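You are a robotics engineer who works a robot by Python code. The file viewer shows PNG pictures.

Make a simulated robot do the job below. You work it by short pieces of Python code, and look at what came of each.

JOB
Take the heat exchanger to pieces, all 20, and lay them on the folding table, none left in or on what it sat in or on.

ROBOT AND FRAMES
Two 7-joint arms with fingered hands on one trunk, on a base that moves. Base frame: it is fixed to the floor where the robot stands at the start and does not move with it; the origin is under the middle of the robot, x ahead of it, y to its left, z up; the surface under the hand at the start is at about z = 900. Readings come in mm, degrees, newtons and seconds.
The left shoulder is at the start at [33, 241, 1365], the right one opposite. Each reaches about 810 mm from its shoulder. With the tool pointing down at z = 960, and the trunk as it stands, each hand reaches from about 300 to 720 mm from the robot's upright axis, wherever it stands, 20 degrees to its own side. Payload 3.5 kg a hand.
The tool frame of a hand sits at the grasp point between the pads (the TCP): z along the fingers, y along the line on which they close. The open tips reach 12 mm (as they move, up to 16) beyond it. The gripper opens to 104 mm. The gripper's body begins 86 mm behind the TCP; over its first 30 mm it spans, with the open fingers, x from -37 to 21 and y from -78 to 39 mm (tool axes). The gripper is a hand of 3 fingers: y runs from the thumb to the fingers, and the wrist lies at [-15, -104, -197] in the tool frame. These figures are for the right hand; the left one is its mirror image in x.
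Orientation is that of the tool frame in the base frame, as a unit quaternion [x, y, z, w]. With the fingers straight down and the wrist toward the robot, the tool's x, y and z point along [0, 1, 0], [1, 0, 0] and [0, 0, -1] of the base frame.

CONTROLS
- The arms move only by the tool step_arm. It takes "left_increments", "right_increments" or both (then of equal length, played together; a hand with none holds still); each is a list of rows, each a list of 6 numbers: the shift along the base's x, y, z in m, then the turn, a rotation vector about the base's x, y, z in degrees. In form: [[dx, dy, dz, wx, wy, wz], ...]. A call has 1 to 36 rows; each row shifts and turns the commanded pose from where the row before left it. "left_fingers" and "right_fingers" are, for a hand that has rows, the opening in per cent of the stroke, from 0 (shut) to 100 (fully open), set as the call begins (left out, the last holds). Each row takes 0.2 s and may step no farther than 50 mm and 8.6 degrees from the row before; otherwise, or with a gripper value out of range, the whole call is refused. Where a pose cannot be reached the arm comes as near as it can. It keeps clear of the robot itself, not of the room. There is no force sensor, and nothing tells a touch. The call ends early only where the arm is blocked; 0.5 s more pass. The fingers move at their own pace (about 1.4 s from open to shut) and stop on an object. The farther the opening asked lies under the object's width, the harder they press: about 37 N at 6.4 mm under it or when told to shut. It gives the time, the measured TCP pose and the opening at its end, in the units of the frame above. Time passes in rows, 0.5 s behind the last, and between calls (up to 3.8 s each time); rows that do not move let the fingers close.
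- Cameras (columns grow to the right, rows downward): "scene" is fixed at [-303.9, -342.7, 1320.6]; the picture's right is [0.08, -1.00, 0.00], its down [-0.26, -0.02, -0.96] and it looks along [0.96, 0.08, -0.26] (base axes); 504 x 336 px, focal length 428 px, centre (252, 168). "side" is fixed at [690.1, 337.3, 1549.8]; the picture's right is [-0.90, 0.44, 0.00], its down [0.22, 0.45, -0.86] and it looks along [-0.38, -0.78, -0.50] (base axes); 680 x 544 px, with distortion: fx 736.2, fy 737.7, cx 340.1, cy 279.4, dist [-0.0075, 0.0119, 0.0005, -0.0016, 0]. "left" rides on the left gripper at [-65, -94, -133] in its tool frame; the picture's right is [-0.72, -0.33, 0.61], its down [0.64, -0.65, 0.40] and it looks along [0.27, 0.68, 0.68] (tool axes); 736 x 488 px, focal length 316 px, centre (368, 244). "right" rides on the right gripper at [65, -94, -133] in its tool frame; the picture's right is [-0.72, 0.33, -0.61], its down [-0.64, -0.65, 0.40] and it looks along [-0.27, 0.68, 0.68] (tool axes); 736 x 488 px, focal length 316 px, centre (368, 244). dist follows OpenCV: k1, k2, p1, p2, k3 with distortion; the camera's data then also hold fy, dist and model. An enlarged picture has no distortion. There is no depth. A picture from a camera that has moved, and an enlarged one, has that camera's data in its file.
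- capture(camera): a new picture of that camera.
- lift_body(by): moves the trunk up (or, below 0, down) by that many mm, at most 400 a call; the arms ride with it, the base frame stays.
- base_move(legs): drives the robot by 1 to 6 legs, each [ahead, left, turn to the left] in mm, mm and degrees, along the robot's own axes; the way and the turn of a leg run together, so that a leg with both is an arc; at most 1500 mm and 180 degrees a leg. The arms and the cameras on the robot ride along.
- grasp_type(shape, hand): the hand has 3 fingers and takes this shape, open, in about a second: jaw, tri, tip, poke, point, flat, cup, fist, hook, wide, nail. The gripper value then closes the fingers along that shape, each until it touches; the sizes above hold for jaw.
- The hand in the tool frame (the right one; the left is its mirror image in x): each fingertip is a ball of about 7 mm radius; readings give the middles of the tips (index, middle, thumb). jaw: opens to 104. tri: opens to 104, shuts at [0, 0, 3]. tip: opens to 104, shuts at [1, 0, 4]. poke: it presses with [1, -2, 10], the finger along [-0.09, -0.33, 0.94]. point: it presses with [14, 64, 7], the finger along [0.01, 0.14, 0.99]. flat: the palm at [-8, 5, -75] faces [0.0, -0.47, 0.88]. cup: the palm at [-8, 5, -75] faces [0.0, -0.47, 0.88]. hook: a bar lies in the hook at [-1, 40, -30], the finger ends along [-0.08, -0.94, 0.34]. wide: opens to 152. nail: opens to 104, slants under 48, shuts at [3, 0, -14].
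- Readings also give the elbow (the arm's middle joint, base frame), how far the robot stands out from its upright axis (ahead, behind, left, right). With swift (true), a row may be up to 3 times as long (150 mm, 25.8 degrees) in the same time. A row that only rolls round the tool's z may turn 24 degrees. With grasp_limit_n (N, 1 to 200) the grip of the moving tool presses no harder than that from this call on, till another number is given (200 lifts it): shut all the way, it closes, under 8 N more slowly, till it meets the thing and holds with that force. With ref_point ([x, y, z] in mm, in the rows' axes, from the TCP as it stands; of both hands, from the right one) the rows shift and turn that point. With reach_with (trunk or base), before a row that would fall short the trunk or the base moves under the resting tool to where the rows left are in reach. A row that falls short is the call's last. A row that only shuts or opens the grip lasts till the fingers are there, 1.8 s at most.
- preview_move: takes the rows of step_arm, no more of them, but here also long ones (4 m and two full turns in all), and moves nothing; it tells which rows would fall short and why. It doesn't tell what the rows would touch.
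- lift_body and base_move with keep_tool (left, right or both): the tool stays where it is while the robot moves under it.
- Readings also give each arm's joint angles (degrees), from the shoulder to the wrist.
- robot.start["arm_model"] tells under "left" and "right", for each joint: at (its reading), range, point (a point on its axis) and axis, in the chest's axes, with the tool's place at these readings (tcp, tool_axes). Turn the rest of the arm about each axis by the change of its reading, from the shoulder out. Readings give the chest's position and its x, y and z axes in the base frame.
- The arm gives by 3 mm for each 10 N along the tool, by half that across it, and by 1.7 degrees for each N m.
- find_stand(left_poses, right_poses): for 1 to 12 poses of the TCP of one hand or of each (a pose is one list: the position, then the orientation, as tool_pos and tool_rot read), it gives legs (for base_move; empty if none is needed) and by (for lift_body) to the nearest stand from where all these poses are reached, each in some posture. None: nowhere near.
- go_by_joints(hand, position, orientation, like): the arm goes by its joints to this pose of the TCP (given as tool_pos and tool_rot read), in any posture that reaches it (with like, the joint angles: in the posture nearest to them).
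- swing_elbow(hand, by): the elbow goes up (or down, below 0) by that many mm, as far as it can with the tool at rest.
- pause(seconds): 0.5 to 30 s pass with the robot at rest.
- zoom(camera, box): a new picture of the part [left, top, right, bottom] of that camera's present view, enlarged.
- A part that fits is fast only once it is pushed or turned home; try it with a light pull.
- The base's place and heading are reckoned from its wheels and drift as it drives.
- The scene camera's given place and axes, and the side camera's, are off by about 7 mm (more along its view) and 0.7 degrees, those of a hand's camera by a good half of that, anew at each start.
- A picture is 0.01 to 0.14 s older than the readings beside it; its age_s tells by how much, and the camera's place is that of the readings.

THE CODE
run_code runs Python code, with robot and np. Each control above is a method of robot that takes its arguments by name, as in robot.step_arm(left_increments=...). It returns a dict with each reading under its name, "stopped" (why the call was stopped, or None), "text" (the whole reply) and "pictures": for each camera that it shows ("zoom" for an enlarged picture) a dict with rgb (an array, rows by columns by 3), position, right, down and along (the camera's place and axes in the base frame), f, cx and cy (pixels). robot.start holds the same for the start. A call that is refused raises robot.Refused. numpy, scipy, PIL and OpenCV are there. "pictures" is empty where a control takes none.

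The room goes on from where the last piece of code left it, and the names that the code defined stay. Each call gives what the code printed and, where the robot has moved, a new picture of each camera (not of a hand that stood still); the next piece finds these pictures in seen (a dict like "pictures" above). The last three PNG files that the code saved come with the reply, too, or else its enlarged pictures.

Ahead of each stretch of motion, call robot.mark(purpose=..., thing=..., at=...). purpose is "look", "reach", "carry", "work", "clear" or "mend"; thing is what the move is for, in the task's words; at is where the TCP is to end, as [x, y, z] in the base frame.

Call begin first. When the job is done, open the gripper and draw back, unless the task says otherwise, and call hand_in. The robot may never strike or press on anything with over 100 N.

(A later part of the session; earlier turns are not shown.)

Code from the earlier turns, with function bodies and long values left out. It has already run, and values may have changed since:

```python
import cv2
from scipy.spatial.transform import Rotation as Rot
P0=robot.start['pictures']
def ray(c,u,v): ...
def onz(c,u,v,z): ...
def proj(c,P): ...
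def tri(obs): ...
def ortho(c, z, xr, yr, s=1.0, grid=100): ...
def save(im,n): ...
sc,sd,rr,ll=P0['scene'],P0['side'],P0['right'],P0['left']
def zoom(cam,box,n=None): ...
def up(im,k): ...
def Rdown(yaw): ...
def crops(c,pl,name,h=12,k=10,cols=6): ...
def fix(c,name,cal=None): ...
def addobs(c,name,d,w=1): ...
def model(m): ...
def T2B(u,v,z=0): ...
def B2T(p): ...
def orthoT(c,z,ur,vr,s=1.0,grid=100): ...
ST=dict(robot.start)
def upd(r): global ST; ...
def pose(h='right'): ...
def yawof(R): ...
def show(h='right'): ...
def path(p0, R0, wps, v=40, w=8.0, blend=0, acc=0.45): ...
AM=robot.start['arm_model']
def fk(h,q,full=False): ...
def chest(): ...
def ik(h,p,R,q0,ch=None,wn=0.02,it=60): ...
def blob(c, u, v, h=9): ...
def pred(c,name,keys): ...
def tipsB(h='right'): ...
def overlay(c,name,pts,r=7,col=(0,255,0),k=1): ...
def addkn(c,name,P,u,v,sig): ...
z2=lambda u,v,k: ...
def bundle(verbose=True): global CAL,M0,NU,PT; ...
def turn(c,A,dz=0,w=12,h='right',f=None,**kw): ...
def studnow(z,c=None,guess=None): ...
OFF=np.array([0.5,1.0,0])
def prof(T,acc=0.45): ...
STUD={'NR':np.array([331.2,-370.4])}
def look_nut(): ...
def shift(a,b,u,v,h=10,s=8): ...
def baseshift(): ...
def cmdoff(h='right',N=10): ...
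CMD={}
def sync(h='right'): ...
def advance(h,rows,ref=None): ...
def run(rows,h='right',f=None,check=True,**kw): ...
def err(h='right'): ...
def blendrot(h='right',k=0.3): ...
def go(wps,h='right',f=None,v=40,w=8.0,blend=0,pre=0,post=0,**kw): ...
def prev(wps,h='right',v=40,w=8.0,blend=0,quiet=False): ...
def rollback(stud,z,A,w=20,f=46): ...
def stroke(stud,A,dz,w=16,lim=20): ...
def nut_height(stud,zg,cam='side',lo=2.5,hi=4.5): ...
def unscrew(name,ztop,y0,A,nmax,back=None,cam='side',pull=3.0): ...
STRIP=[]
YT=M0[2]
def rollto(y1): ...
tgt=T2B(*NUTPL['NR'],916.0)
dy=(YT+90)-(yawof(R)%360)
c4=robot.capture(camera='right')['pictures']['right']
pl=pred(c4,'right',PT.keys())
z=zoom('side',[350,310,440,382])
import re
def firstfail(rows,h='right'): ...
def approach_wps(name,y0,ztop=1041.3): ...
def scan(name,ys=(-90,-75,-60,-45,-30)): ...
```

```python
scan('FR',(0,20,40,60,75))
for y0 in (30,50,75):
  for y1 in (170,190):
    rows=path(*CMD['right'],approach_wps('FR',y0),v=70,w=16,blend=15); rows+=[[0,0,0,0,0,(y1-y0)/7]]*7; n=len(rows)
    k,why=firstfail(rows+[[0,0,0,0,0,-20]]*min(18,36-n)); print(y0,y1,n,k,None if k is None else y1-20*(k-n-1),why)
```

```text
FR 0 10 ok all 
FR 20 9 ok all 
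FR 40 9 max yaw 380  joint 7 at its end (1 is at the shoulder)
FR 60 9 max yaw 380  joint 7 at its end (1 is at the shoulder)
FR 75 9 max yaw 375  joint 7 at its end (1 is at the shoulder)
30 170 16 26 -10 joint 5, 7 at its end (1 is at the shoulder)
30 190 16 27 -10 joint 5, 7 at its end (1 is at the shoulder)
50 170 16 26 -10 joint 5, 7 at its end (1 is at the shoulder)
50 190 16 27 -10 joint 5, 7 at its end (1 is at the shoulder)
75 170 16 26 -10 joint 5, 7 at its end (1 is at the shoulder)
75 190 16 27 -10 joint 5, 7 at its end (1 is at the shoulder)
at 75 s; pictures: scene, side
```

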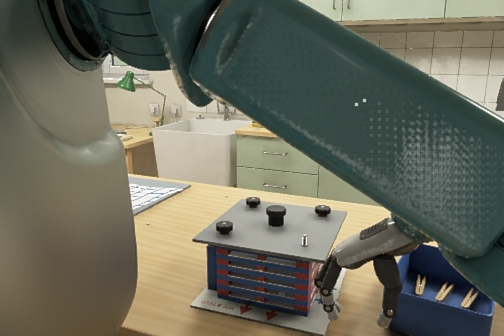

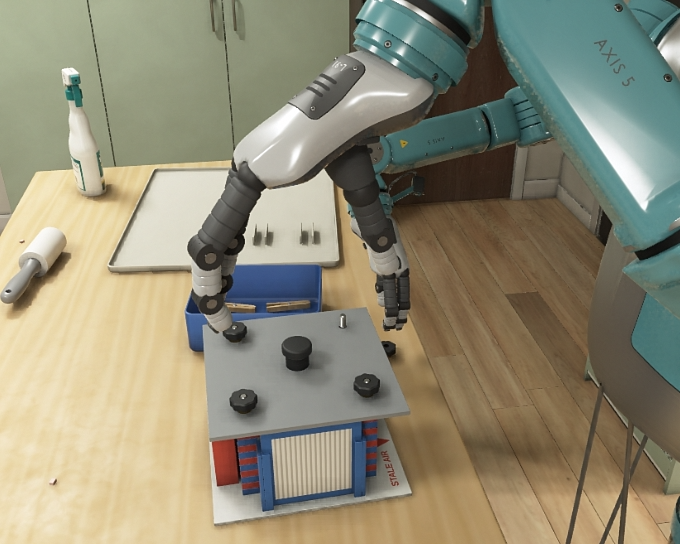

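```python
def wristinfo(h):
    for q4 in (2,10,20,30,45,90,144):
        q=np.array(AM[h]['at']); q[3]=q4; P,A,pts,axs=fk(h,q,True); print(q4,round(np.linalg.norm(pts[5]-pts[1]),1),end='; ')
    print(A.T@(pts[5]-P),A.T@axs[6])
wristinfo('right')
def ikn(h,p,R,q0,ch,it=25):
    # IK with null-space push away from the joint limits
    c,C=ch; pt=C.T@(np.array(p)-c); Rt=C.T@R.as_matrix(); rg=np.array(AM[h]['range']); q=np.array(q0,float)
    mid=rg.mean(1); half=(rg[:,1]-rg[:,0])/2
    for k in range(it):
        P,A,pts,axs=fk(h,q,True)
        e=np.concatenate([pt-P,200*Rot.from_matrix(Rt@A.T).as_rotvec()])
        J=np.vstack([np.cross(axs,P-pts).T,200*axs.T]); Ji=J.T@np.linalg.inv(J@J.T+25*np.eye(6))
        x=(q-mid)/half; g=-np.sign(x)*np.abs(x)**7*8*(k<it-4)
        dq=np.degrees(Ji@e)+(np.eye(7)-Ji@J)@g
        dq*=min(1,15/max(1e-9,abs(dq).max())); q=np.clip(q+dq,rg[:,0],rg[:,1])
    P,A,pts,axs=fk(h,q,True); e=np.concatenate([pt-P,200*Rot.from_matrix(Rt@A.T).as_rotvec()])
    return q,np.linalg.norm(e),C@pts[3]+c
c,C=chest()
for n in ('FR','FL'):
  for dz in (0,-90):
    q1=np.array(ST['right_joint angles']); out=[]
    for y in (75,50,30,10,40,70,100,130,160,175,190,220,250,280,310,340,370):
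        q1,e,el=ikn('right',[*STUD[n],1040],Rdown(y),q1,(c+[0,0,dz],C))
        if y in(10,100,175,250,310,370): out.append(f'{y}:{q1.round().astype(int).tolist()} e{e:.0f}')
    print(n,dz,*out,sep='\n  ')
```

```text
2 581.0; 10 582.9; 20 581.2; 30 575.2; 45 558.0; 90 451.1; 144 235.0; [ -15.1 -104.4 -197.3] [-0.   0.6  0.8]
FR
  0
  10:[15, 28, 16, 103, -143, 86, 164] e0
  100:[56, 47, -41, 50, -85, 100, 76] e0
  175:[83, 31, -106, 31, -74, 110, 5] e0
  250:[93, 44, -117, 82, -105, 96, -30] e0
  310:[88, 64, -110, 108, -137, 76, -72] e0
  370:[84, 78, -104, 103, -115, 34, -151] e0
FR
  -90
  10:[23, 38, 12, 108, -134, 96, 172] e10
  100:[69, 53, -52, 57, -75, 103, 85] e0
  175:[99, 35, -120, 43, -61, 113, 9] e0
  250:[108, 46, -122, 88, -97, 102, -32] e0
  310:[103, 68, -110, 113, -127, 84, -80] e0
  370:[95, 82, -100, 108, -105, 48, -158] e0
FL
  0
  10:[22, 9, 5, 106, -164, 91, 169] e2
  100:[56, 34, -39, 59, -92, 95, 93] e0
  175:[80, 13, -93, 22, -80, 113, 15] e5
  250:[93, 22, -118, 69, -94, 98, -23] e0
  310:[93, 40, -116, 102, -129, 83, -58] e0
  370:[86, 59, -107, 106, -132, 45, -122] e0
FL
  -90
  10:[33, 10, 5, 111, -163, 106, 172] e0
  100:[67, 40, -47, 65, -82, 98, 102] e0
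  175:[95, 16, -116, 30, -56, 115, 18] e2
  250:[107, 22, -123, 75, -84, 102, -24] e0
  310:[106, 42, -115, 107, -118, 88, -62] e0
  370:[99, 62, -105, 111, -119, 53, -130] e0
at 75 s; pictures: none, as the robot has not moved
```

```python
scan('NL',(-60,0,10,20,30,45))
c,C=chest(); q1=np.array(ST['right_joint angles']); out=[]
for y in (75,50,30,20,40,70,100,130,160,175,190,220,250,280,310,340,370,380):
    q1,e,el=ikn('right',[*STUD['NL'],1040],Rdown(y),q1,(c,C)); print(y,q1.round(),round(e,1),el.round())
```

```text
NL -60 13 approach fails row 6  joint 4, 7 at its end (1 is at the shoulder)
NL 0 10 approach fails row 7  joint 4, 5, 7 at its end (1 is at the shoulder)
NL 10 9 approach fails row 6  joint 5, 7 at its end (1 is at the shoulder)
NL 20 9 ok all 
NL 30 9 ok all 
NL 45 9 ok all 
75 [ 19.  53. -23. 115. -99.  75. 139.] 0.0 [ 114. -476. 1190.]
50 [   6.   40.   -5.  125. -121.   81.  161.] 0.0 [  76. -433. 1132.]
30 [   2.   11.    8.  132. -148.   99.  160.] 0.0 [  62. -305. 1068.]
20 [   1.    3.    9.  135. -160.  100.  162.] 0.0 [  58. -263. 1062.]
40 [   4.   16.    8.  129. -139.   99.  154.] 0.0 [  70. -328. 1075.]
70 [  12.   37.   -5.  117. -111.   91.  139.] 0.0 [ 101. -419. 1127.]
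100 [ 29.  48. -28. 105. -91.  90. 115.] 0.0 [ 153. -456. 1185.]
130 [ 51.  49. -54.  94. -79.  95.  89.] 0.0 [ 207. -452. 1232.]
160 [ 71.  44. -82.  88. -72.  99.  65.] 0.0 [ 255. -431. 1280.]
175 [ 82.  40. -98.  88. -68.  98.  52.] 0.0 [ 276. -415. 1314.]
190 [  88.   36. -108.   89.  -68.   97.   41.] 0.0 [ 291. -397. 1336.]
220 [  94.   31. -117.   96.  -76.   98.   22.] 0.0 [ 306. -373. 1359.]
250 [  98.   29. -122.  107.  -89.   98.    7.] 0.0 [ 310. -364. 1374.]
280 [  99.   31. -124.  119. -107.   97.   -9.] 0.0 [ 304. -376. 1379.]
310 [  97.   39. -125.  131. -129.   95.  -32.] 0.0 [ 281. -415. 1367.]
340 [  89.   55. -119.  137. -150.   85.  -65.] 0.0 [ 227. -473. 1340.]
370 [  79.   69. -107.  137. -153.   61. -103.] 0.0 [ 161. -513. 1326.]
380 [  73.   72.  -99.  135. -147.   53. -119.] 0.0 [ 144. -520. 1320.]
at 75 s; pictures: scene, side
```

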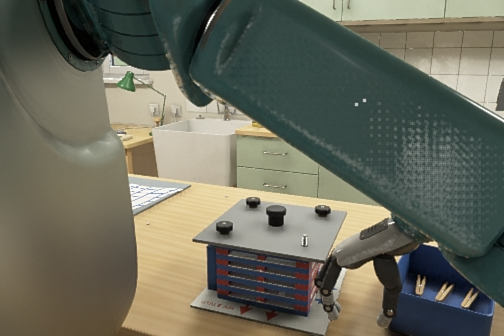

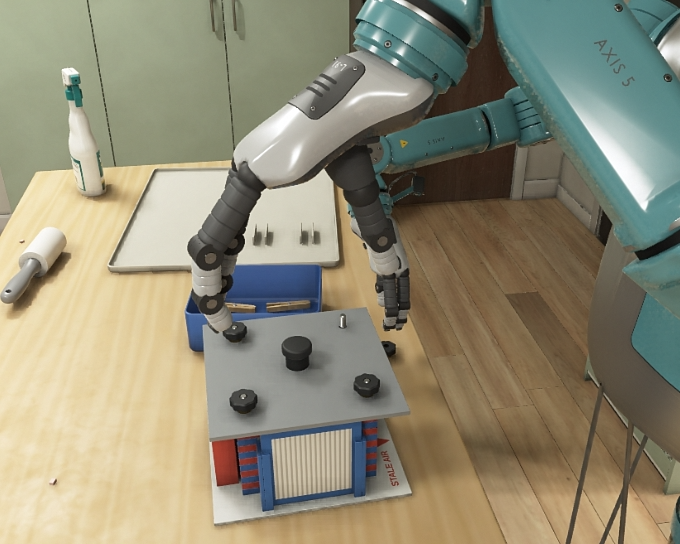

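```python
wps=approach_wps('NL',40)
robot.mark(purpose='reach',thing='near left nut',at=wps[-1][0].tolist())
go(wps,blend=20); show(); print(err())
def bore(name,zg,save_as=None,zsearch=False):
    # the nut's bore in the hand camera -> xy at height zg, and height on the stud's axis
    za=zoom('right',[300,260,400,350]); cf=fix(za,'right')
    g=cv2.GaussianBlur(za['rgb'].astype(np.float32).mean(2),(0,0),1.2); lg=np.log(g+5)
    th=np.linspace(0,2*np.pi,40,endpoint=False); ring=np.stack([np.cos(th),np.sin(th),0*th],1); best=(-9,)
    for dx in np.arange(-5,5.1,0.2):
        for dy in np.arange(-5,5.1,0.2):
            C=np.array([STUD[name][0]+dx,STUD[name][1]+dy,zg])
            a=proj(cf,C+3.95*ring).astype(np.float32); b=proj(cf,C+4.7*ring).astype(np.float32)
            ia=cv2.remap(lg,a[None,:,0],a[None,:,1],1); ib=cv2.remap(lg,b[None,:,0],b[None,:,1],1)
            s=np.mean(np.clip(ib-ia,-0.3,0.3))
            if s>best[0]: best=(float(s),C)
    C=best[1]; o=cf['position']; d=(C-o)[:2]; t=(STUD[name]-o[:2])@d/(d@d); zz=o[2]+t*(C[2]-o[2])
    im=(255*(za['rgb']/255.)**0.6).astype(np.uint8)
    for q in proj(cf,C+4.3*ring): cv2.circle(im,(int(q[0]),int(q[1])),1,(0,255,0),-1)
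    STRIP.append(cv2.resize(im[50:440,170:620],None,fx=.6,fy=.6,interpolation=cv2.INTER_AREA))
    return round(best[0],2),C[:2]-STUD[name],round(float(zz),1)
STRIP=[]; print(bore('NL',1041.3)); save(np.hstack(STRIP),'a.png')
```

```text
right t 78.7 p [ 368.9 -238.2 1039. ] T [ -67.8   68.1 1039. ] yaw 40.2 z [ -0.1  -0.2 -57.3] open 46.9 tips [[5.9, 31.4, 4.5], [-11.5, 30.4, 3.3], [-1.3, -31.9, 3.1]] q [2.6, 30.1, 0.2, 128.4, -132.2, 87.9, 164.6] elb [63.0, -390.2, 1106.0]
(array([ 1.4, -0. , -0.3]), array([-0.2,  0.1,  0.2]))
(0.3, array([-1. , -0.6]), 1040.0)
at 79 s; pictures: scene, right, side, a.png
```

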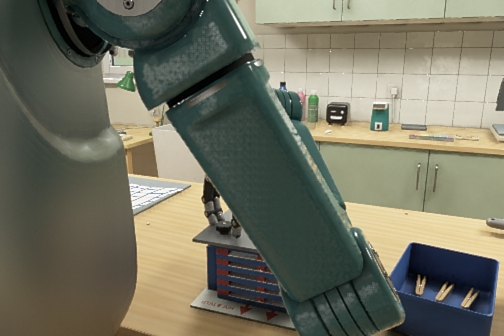

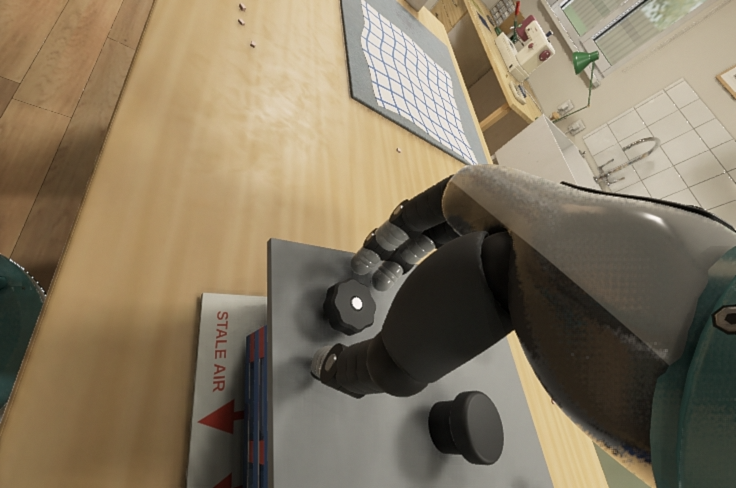

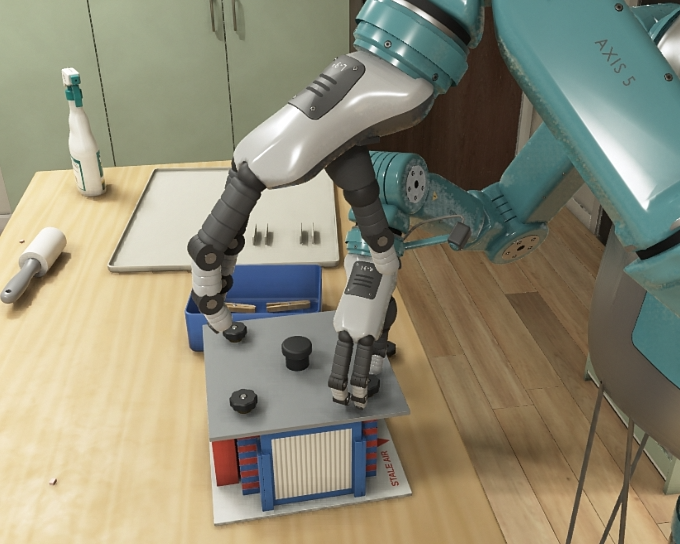

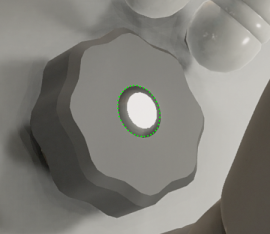

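```python
STUD['NL']=STUD['NL']+[-0.4,-0.3]
robot.mark(purpose='work',thing='near left nut: unscrew',at=[*map(float,STUD['NL']),1045.])
STRIP=[]; zt=1041.3
stroke(STUD['NL'],360,1.25,w=18); zt+=1.25; print(err(),ST['right_opening'],bore('NL',zt),zt)
rollback(STUD['NL'],zt-2.2,360); blendrot(); print(err())
stroke(STUD['NL'],360,1.25,w=18); zt+=1.25; print(err(),ST['right_opening'],bore('NL',zt),zt); show()
save(np.hstack(STRIP),'a.png')
```

```text
(array([ 0.6, -0.4,  1.7]), array([ 0.3,  0.1, -0.2])) 18.2 (0.29, array([0.6, 0.2]), 1043.3) 1042.55
Traceback (most recent call last):
  File "code38", line 6, in <module>
    rollback(STUD['NL'],zt-2.2,360); blendrot(); print(err())
    ~~~~~~~~^^^^^^^^^^^^^^^^^^^^^^^
  File "code24", line 44, in rollback
    return run(rows,f=f)
  File "code24", line 19, in run
    if 'every row is in reach' not in pv['text']: raise RuntimeError(pv['text'])
                                                  ^^^^^^^^^^^^^^^^^^^^^^^^^^^^^^
RuntimeError: right hand would fall short: row 20 (row 20: joint 7 at its end (1 is at the shoulder); short by 0.0 mm and 5.0 degrees; another posture of the arm reaches the last pose; with reach_with the robot looks for a place from which the rows are in reach)
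right fingertips at the last pose, as now bent (base frame): [[378.0, -222.0, 1038.0], [386.0, -239.0, 1039.0], [354.0, -250.0, 1039.0]]
at 85 s; pictures: scene, right, side, 220_zoom.png
```

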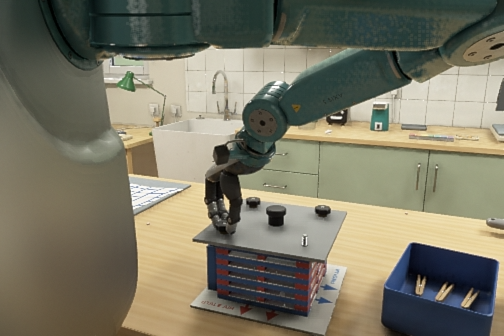

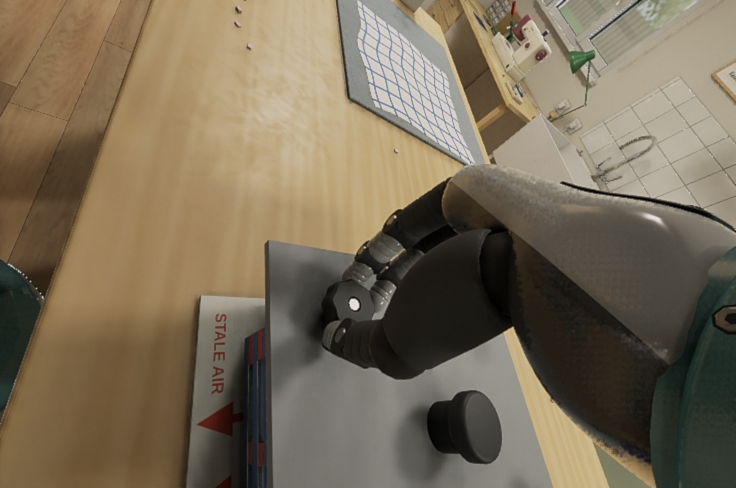

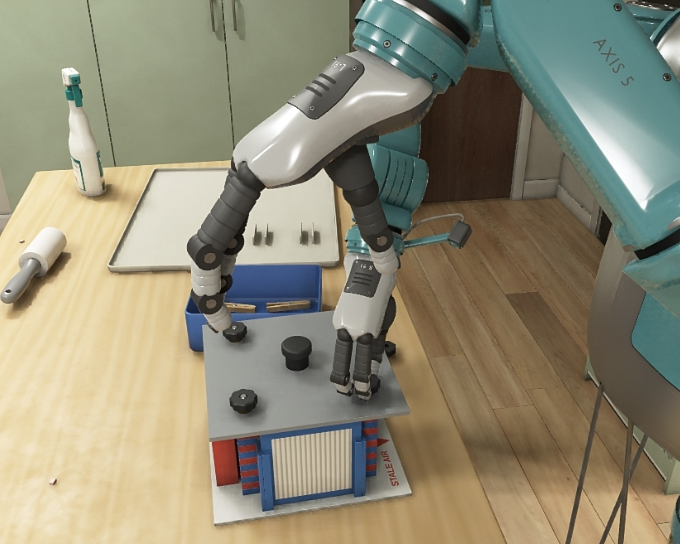

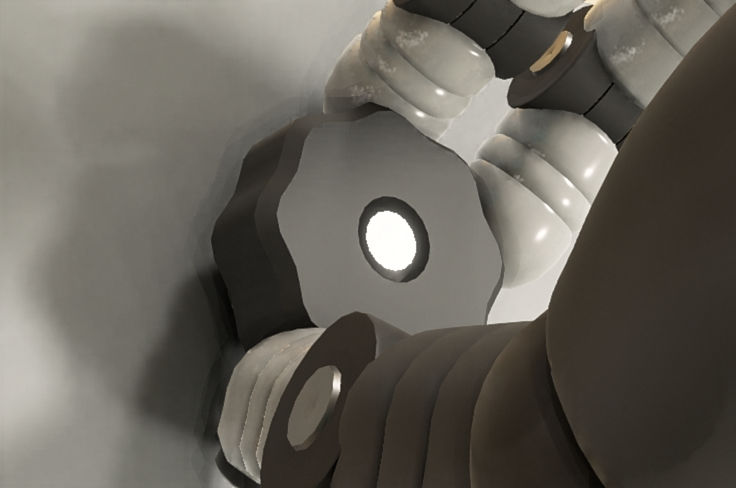

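```python
STRIP=[]
for i in range(3):
    rollback(STUD['NL'],zt-2.4,330); blendrot()
    stroke(STUD['NL'],330,1.15,w=18); zt+=1.15; print(err(),ST['right_opening'],bore('NL',zt),zt)
rollback(STUD['NL'],zt-2.4,330); blendrot()
stroke(STUD['NL'],180,3.6,w=18); zt+=0.63; print(err(),ST['right_opening'],bore('NL',zt),zt); show()
save(np.hstack(STRIP),'a.png')
def scene_nut(name,zs,n='b.png',cam='scene'):
    u,v=proj(fix(P0[cam],cam),[*STUD[name],1040]); z=zoom(cam,[u-42,v-30,u+42,v+26]); im=up((255*(z['rgb']/255.)**0.6).astype(np.uint8),1.5); cf=fix(z,cam)
    for zz in zs:
        u,v=(proj(cf,[*STUD[name],zz])+.5)*1.5; cv2.circle(im,(int(u),int(v)),2,(0,255,0),-1)
    save(im,n)
scene_nut('NL',[1023.6,zt,zt+3])
```

```text
(array([ 0.7, -1.4,  1. ]), array([ 0.4, -0.1, -0. ])) 20.8 (0.17, array([-1.8,  0. ]), 1041.6) 1043.7
(array([ 0.9, -0.2,  2.3]), array([ 0.3,  0.4, -0.1])) 21.3 (0.16, array([1.4, 0. ]), 1046.5) 1044.8500000000001
(array([ 0.6, -0.6,  3.5]), array([-0. ,  0.2,  0.4])) 21.4 (0.18, array([-0.4, -0.8]), 1045.4) 1046.0000000000002
(array([ 1.1, -0. ,  3.2]), array([0.1, 0.1, 0.3])) 18.1 (0.28, array([ 0.4, -0.6]), 1046.7) 1046.6300000000003
right t 127.2 p [ 368.5 -236.4 1050.4] T [ -68.7   69.8 1050.4] yaw -109.7 z [  0.    0.1 -57.3] open 18.1 tips [[8.2, 18.0, 3.0], [-10.6, 14.6, 4.6], [0.3, -17.5, 2.8]] q [94.4, 30.9, -116.0, 107.4, -91.4, 102.4, 6.3] elb [302.9, -372.9, 1364.5]
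at 127 s; pictures: scene, right, side, a.png, b.png
```

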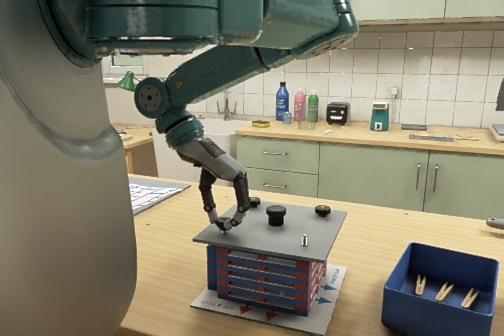

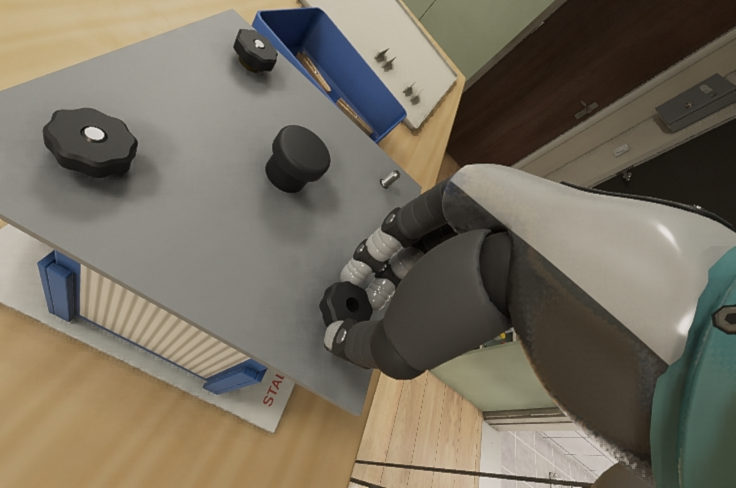

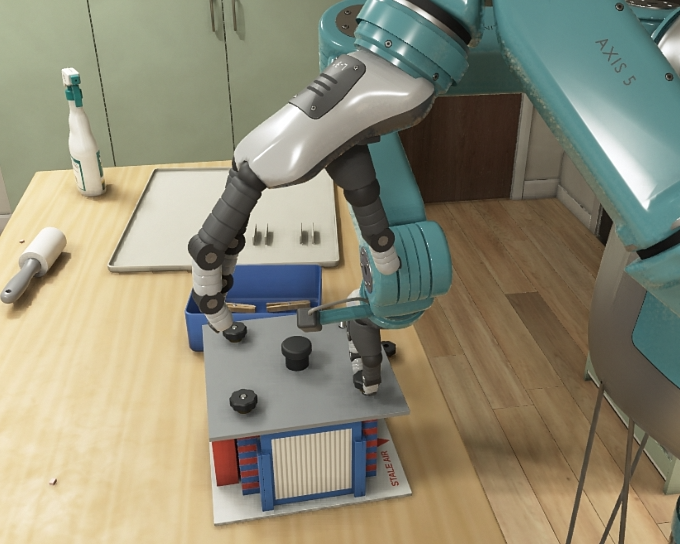

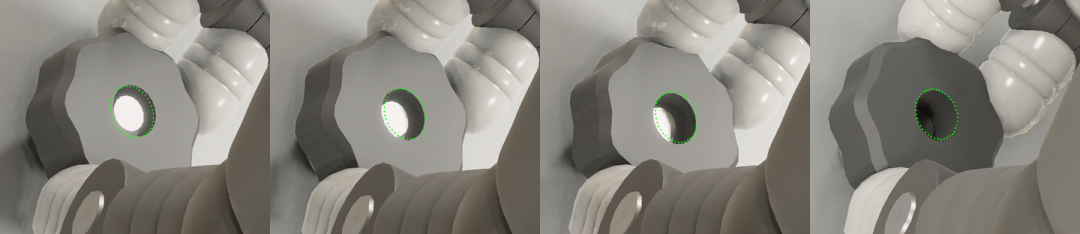

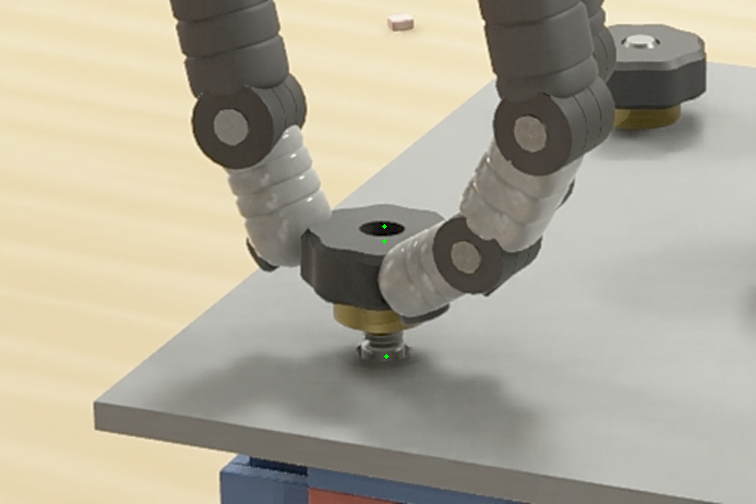

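```python
sync(); print(err())
def place_nut(uv,top_minus_tcp,thing):
    p,R=CMD['right']; tgt=T2B(*uv,900.4+17.7-top_minus_tcp)
    dy=(YT+90)-(yawof(R)%360)
    wps=[(p+[0,0,30],None,16),(np.array([tgt[0],tgt[1],p[2]+30]),[0,0,dy]),(tgt+[0,0,12],None),(tgt,None,10)]
    rows=path(p,R,wps,blend=12)
    k,why=firstfail(path(p,R,wps,v=60,w=14,blend=12))
    if k: print('fail',k,why); return
    robot.mark(purpose='carry',thing=thing,at=tgt.tolist())
    run(rows); print(err()); show()
    return tgt
tgt=place_nut((-158,-98),-1.0,'near left nut')
```

```text
(array([ 0.7, -0. ,  0.4]), array([0., 0., 0.]))
(array([ 0.2, -1.1,  0.2]), array([ 0.2, -0. , -0.1]))
right t 133.7 p [ 238.  -375.5  919.3] T [-157.5  -99.   919.3] yaw 74.5 z [  0.    0.1 -57.3] open 17.3 tips [[5.9, 19.4, 4.4], [-12.6, 15.3, 3.6], [0.0, -17.0, 3.2]] q [83.6, 87.5, -134.8, 106.5, -45.0, 27.8, 77.6] elb [63.6, -543.2, 1337.6]
at 134 s; pictures: scene, right, side
```

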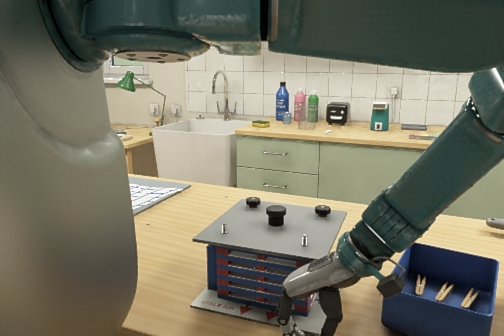

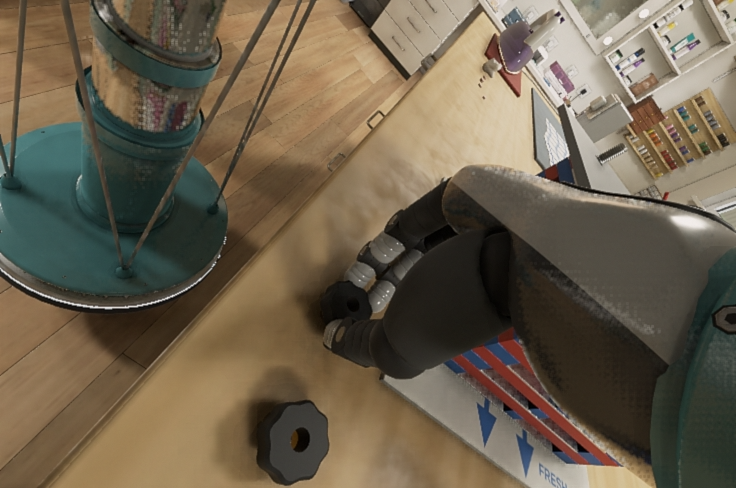

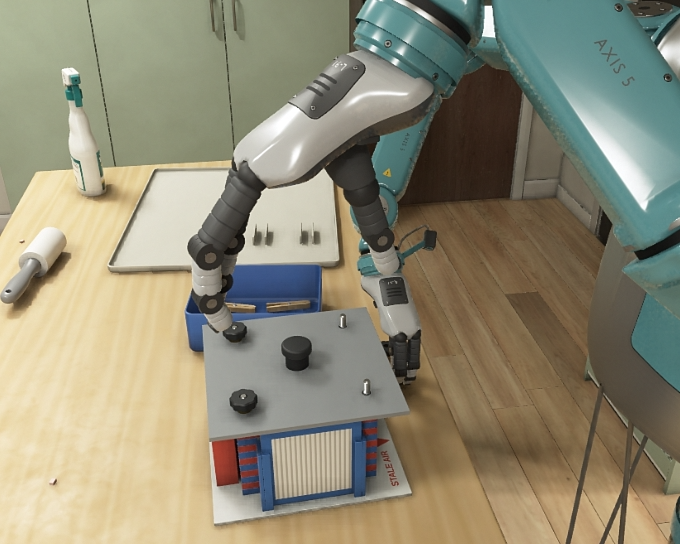

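```python
robot.mark(purpose='clear',thing='near left nut',at=[float(tgt[0]),float(tgt[1]),1085.])
go([(np.array([tgt[0],tgt[1],1085.]),None)],f=44,pre=1); show(); print(err())
def TP(u,v,z,yaw): return T2B(u,v,z).tolist()+Rdown(YT+yaw).as_quat().tolist()
D=[TP(400,v,915,0) for v in (-175,335)]
Cc=[TP(232,v,915,0) for v in (-175,365)]
pk=[TP(0,0,1050,90),TP(0,0,920,90),TP(0,0,1050,0),TP(0,0,920,0)]
for nm,ps in [('D',D),('D+pk',D+pk),('D2',[TP(400,v,915,0) for v in (-5,335)]+pk),('D3',[TP(400,v,915,0) for v in (-175,165)]+pk),('D4',[TP(400,v,915,0) for v in (-175,-5)]+pk+[TP(250,-377,925,-40)]),('C',Cc+pk)]:
    print(nm,robot.find_stand(right_poses=ps)['text'].replace('\n',' '))
```

```text
right t 136.5 p [ 238.9 -375.3 1085.2] T [-156.7  -98.6 1085.2] yaw 74.5 z [  0.    0.  -57.3] open 44.8 tips [[5.4, 30.8, 3.5], [-10.9, 29.4, 4.3], [-0.1, -31.1, 2.6]] q [86.3, 108.6, -102.9, 125.5, -62.8, 57.4, 107.9] elb [-36.8, -537.8, 1364.1]
(array([ 1.1, -0.9,  0.2]), array([ 0.1, -0. , -0.1]))
D legs: [[1200.0, -450.0, 0.0], [0.0, 0.0, -90.0]] by: -100.0
D+pk legs: None by: None
D2 legs: [[75.0, 75.0, 0.0], [0.0, 0.0, 30.0]] by: -300.0
D3 legs: None by: None
D4 legs: [[-75.0, -300.0, 0.0], [0.0, 0.0, 30.0]] by: -400.0
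C legs: [[0.0, 0.0, 30.0]] by: -400.0
at 137 s; pictures: scene, right, side
```

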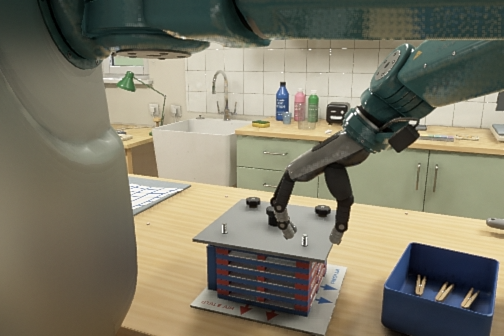

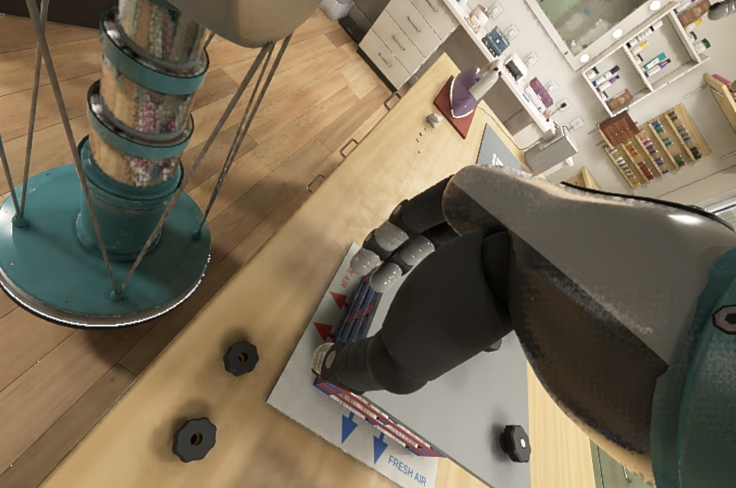

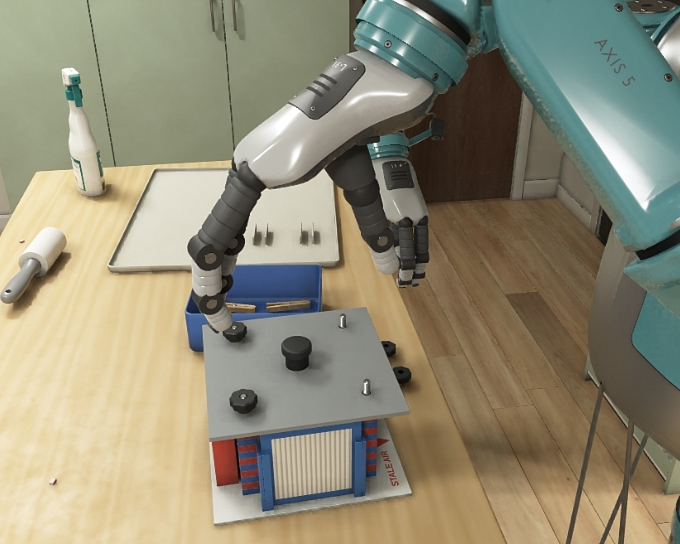

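```python
c5=seen['right']
z=zoom('right',[280,70,440,220],'a.png'); z5=z
z=zoom('right',[0,130,280,350],'b.png'); z6=z
crops(c4,[('h1',380,113),('h2',343,155),('h3',432,60),('paper',491,65)],'c.png',h=25,k=6,cols=4)
```

```text
at 137 s; pictures: a.png, b.png, c.png
```

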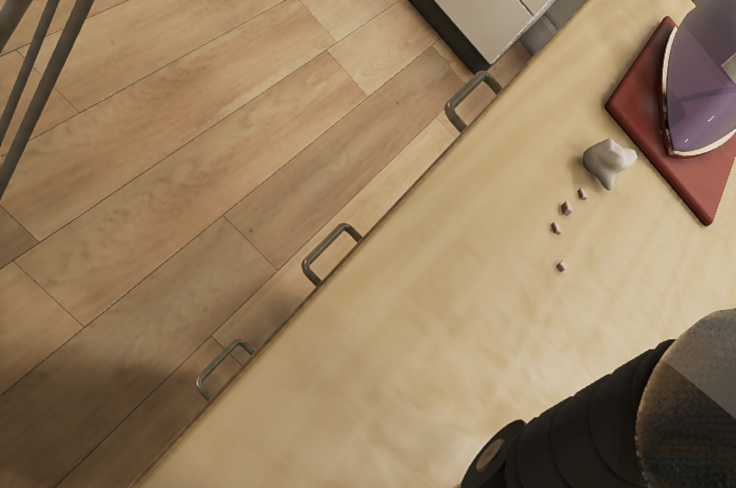

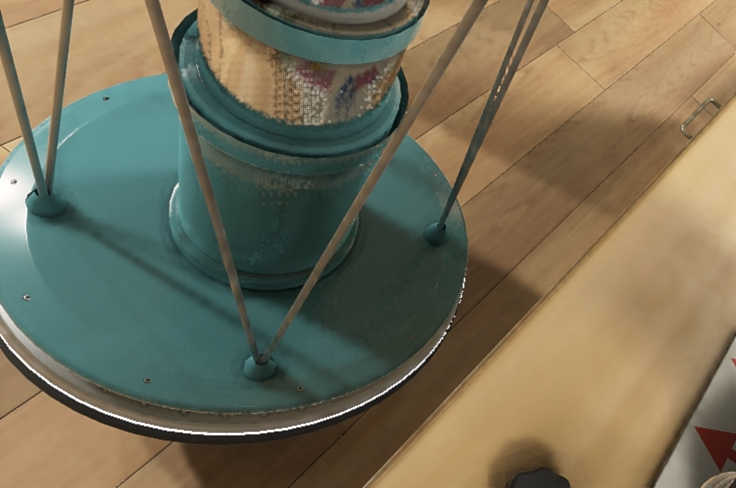

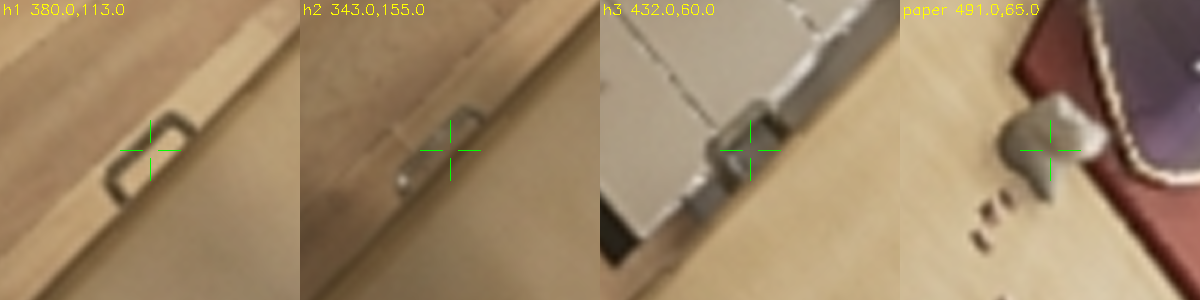

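```python
f4=fix(c4,'right'); f5=fix(z5,'right')
def cz(u0,v0,x,y): return u0+(x-150)/6, v0+(y-150)/6
for nm,a,b in [('h1 near',cz(380,113,108,183),(304,266)),('h1 far',cz(380,113,172,114),(345,225)),('h2 near',cz(343,155,97,180),(198,382)),('h2 far',cz(343,155,165,108),(238,342)),('h3 near',cz(432,60,110,148),(447,107))]:
    q,e=tri([(f4,*a),(f5,*b)]); print(nm,B2T(q),e)
for uv in [(130,487),(360,243),(590,0)]: print('edge',B2T(onz(f5,*uv,900.5)))
for uv in [(583,160),(608,190),(560,268),(556,230),(565,210),(582,195),(605,105),(710,225)]: print('paper/crumb/rest',B2T(onz(f5,*uv,903)))
f6=fix(z6,'right')
for z in (100,150,200,250):
    Q=np.array([onz(f6,*uv,z)[:2] for uv in [(0,345),(80,410),(220,442),(350,415),(440,345),(467,260)]])
    A=np.c_[2*Q,np.ones(len(Q))]; s=np.linalg.lstsq(A,(Q**2).sum(1),rcond=None)[0]; print(z,s[:2],np.sqrt(s[2]+s[0]**2+s[1]**2))
```

```text
h1 near [-194.7  822.9  489.7] [0.8, 0.8]
h1 far [-190.3  940.   493.1] [0.6, 0.6]
h2 near [-195.6  831.2  226.7] [0.3, 0.3]
h2 far [-191.2  929.2  241.7] [1.6, 1.6]
h3 near [-197.5  815.2  751.9] [0.2, 0.2]
edge [-205.1   68.3  900.5]
edge [-193.8  303.1  900.5]
edge [-166.1  866.2  900.5]
paper/crumb/rest [-100.9  598.8  903. ]
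paper/crumb/rest [-71.3 595.8 903. ]
paper/crumb/rest [-80.3 448.7 903. ]
paper/crumb/rest [-95.1 483.2 903. ]
paper/crumb/rest [-95.8 515.4 903. ]
paper/crumb/rest [-89.  554.1 903. ]
paper/crumb/rest [-105.8  710.4  903. ]
paper/crumb/rest [ 32.5 709.6 903. ]
100 [-16.5  33. ] 259.6143916033062
150 [-8.9 11.5] 248.01790106078315
200 [ -1.2 -10. ] 236.42141051825993
250 [  6.4 -31.5] 224.82491997573706
at 137 s; pictures: none, as the robot has not moved
```

```python
def drive_to(xy,heading,**kw):
    x,y,h=ST['robot x, y, heading']; th=np.radians(heading-h); a=np.radians(h)
    d=np.array([[np.cos(a),np.sin(a)],[-np.sin(a),np.cos(a)]])@(np.array(xy[:2])-[x,y])
    if abs(th)>1e-3:
        V=np.array([[np.sin(th),-(1-np.cos(th))],[1-np.cos(th),np.sin(th)]])/th; d=np.linalg.solve(V,d)
    leg=[float(d[0]),float(d[1]),float(heading-h)]; print('leg',leg)
    r=upd(robot.base_move(legs=[leg],**kw)); return r
xy=T2B(-460,55)
robot.mark(purpose='reach',thing='far left nut',at=[*map(float,STUD['FL']),1039.])
r=upd(robot.lift_body(by=50)); print(ST['chest position'],ST['chest axes'])
r=drive_to(xy,YT+60); print(xy,r['text']); show()
```

```text
[7.6, 0.3, 1412.3] [[0.9998, 0.0, -0.0211], [0.0, 1.0, 0.0001], [0.0211, -0.0001, 0.9998]]
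leg [-69.59727171499544, -134.44636462848214, 44.79181883327949]
[ -12.7 -146.7    0. ] clock: 140.4
left_tool_pos: [383.7, 206.0, 1371.6]
left_tool_rot: [0.386, 0.922, 0.0, 0.0]
left_opening: 103.7
left_shape: jaw
left_fingertips: [[-5.5, 56.7, 2.6], [11.2, 58.9, 3.6], [0.3, -58.6, 2.0]]
left_joint angles: [77.5, -15.1, -31.9, 74.5, 10.4, -115.0, 38.2]
left_elbow: [109.7, 178.6, 1367.9]
right_tool_pos: [419.1, -247.2, 1136.5]
right_tool_rot: [-0.249, 0.969, 0.001, -0.001]
right_opening: 44.8
right_shape: jaw
right_fingertips: [[5.4, 30.8, 3.5], [-10.9, 29.4, 4.3], [-0.1, -31.1, 2.6]]
right_joint angles: [34.5, 109.6, -63.7, 124.7, -46.8, 43.5, 95.6]
right_elbow: [358.2, -529.8, 1485.0]
trunk travel left (down, up): [-507.0, 247.0]
robot x, y, heading: [-14.1, -144.8, 44.3]
stands out: [606.0, 240.0, 305.0, 596.0]
chest position: [-8.7, -141.2, 1413.9]
chest axes: [[0.7139, 0.6999, -0.0206], [-0.7001, 0.7141, -0.0001], [0.0147, 0.0145, 0.9998]]
right t 140.4 p [ 419.1 -247.2 1136.5] T [ -17.    72.8 1136.5] yaw 118.8 z [ -0.1   0.1 -57.3] open 44.8 tips [[5.4, 30.8, 3.5], [-10.9, 29.4, 4.3], [-0.1, -31.1, 2.6]] q [34.5, 109.6, -63.7, 124.7, -46.8, 43.5, 95.6] elb [358.2, -529.8, 1485.0]
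at 140 s; pictures: scene, right, left, side
```

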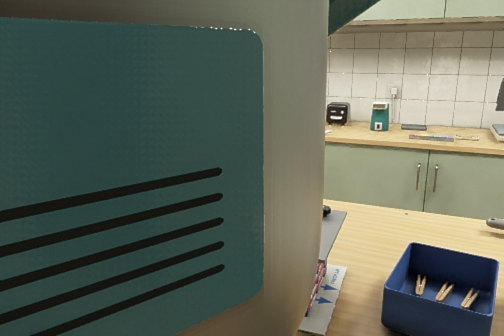

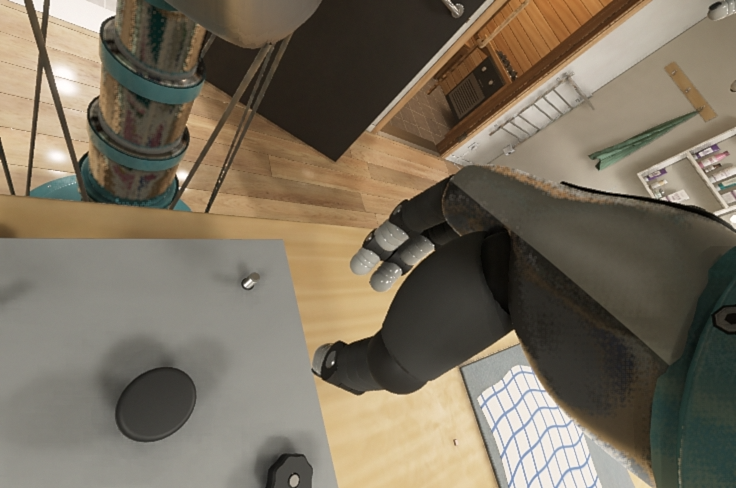

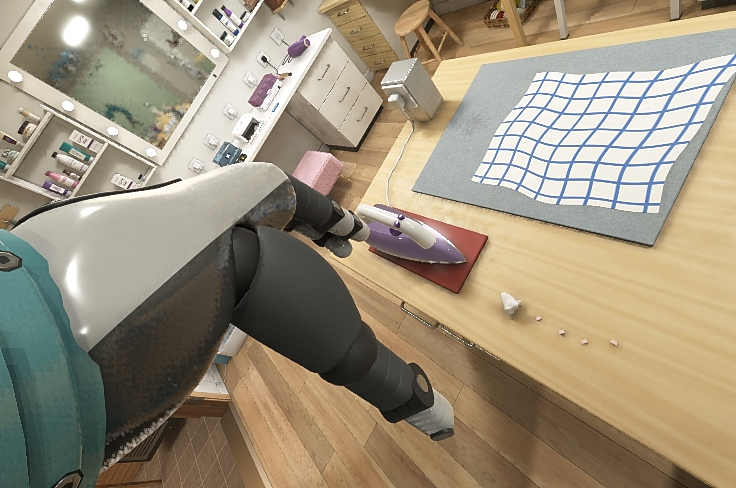

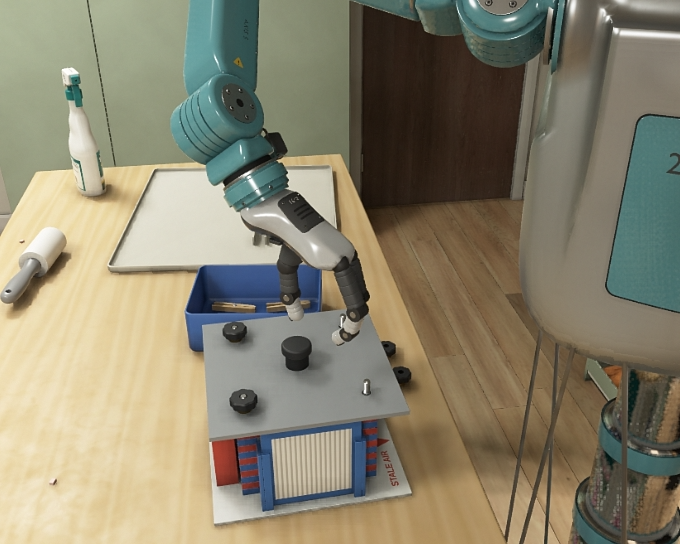

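```python
sync('right'); sync('left')
c6=seen['right']; l6=seen['left']
pl=pred(c6,'right',['NL','FL','lidNL','c1']); crops(c6,pl,'a.png',cols=4,h=15,k=10)
print(pl)
print(onz(fix(ll,'left'),448,375,905),onz(fix(l6,'left'),653,245,905),onz(fix(c6,'right'),460,367,905))
z=zoom('side',[260,280,380,376]); save(overlay(z,'side',tipsB(),k=1.3),'b.png')
save(orthoT(fix(l6,'left'),901,(-300,600),(200,1250),1.0),'c.png')
```

```text
[('NL', 261.5904416245732, 274.97224109164597), ('FL', 302.93233360503666, 473.87560378095463), ('lidNL', 286.42402586687984, 238.12782620714887), ('c1', 457.5736489317412, 435.822465563635)]
[616.5 103.3 905. ] [624.1  96.  905. ] [623.4  93.9 905. ]
at 140 s; pictures: scene, side, a.png, b.png, c.png
```

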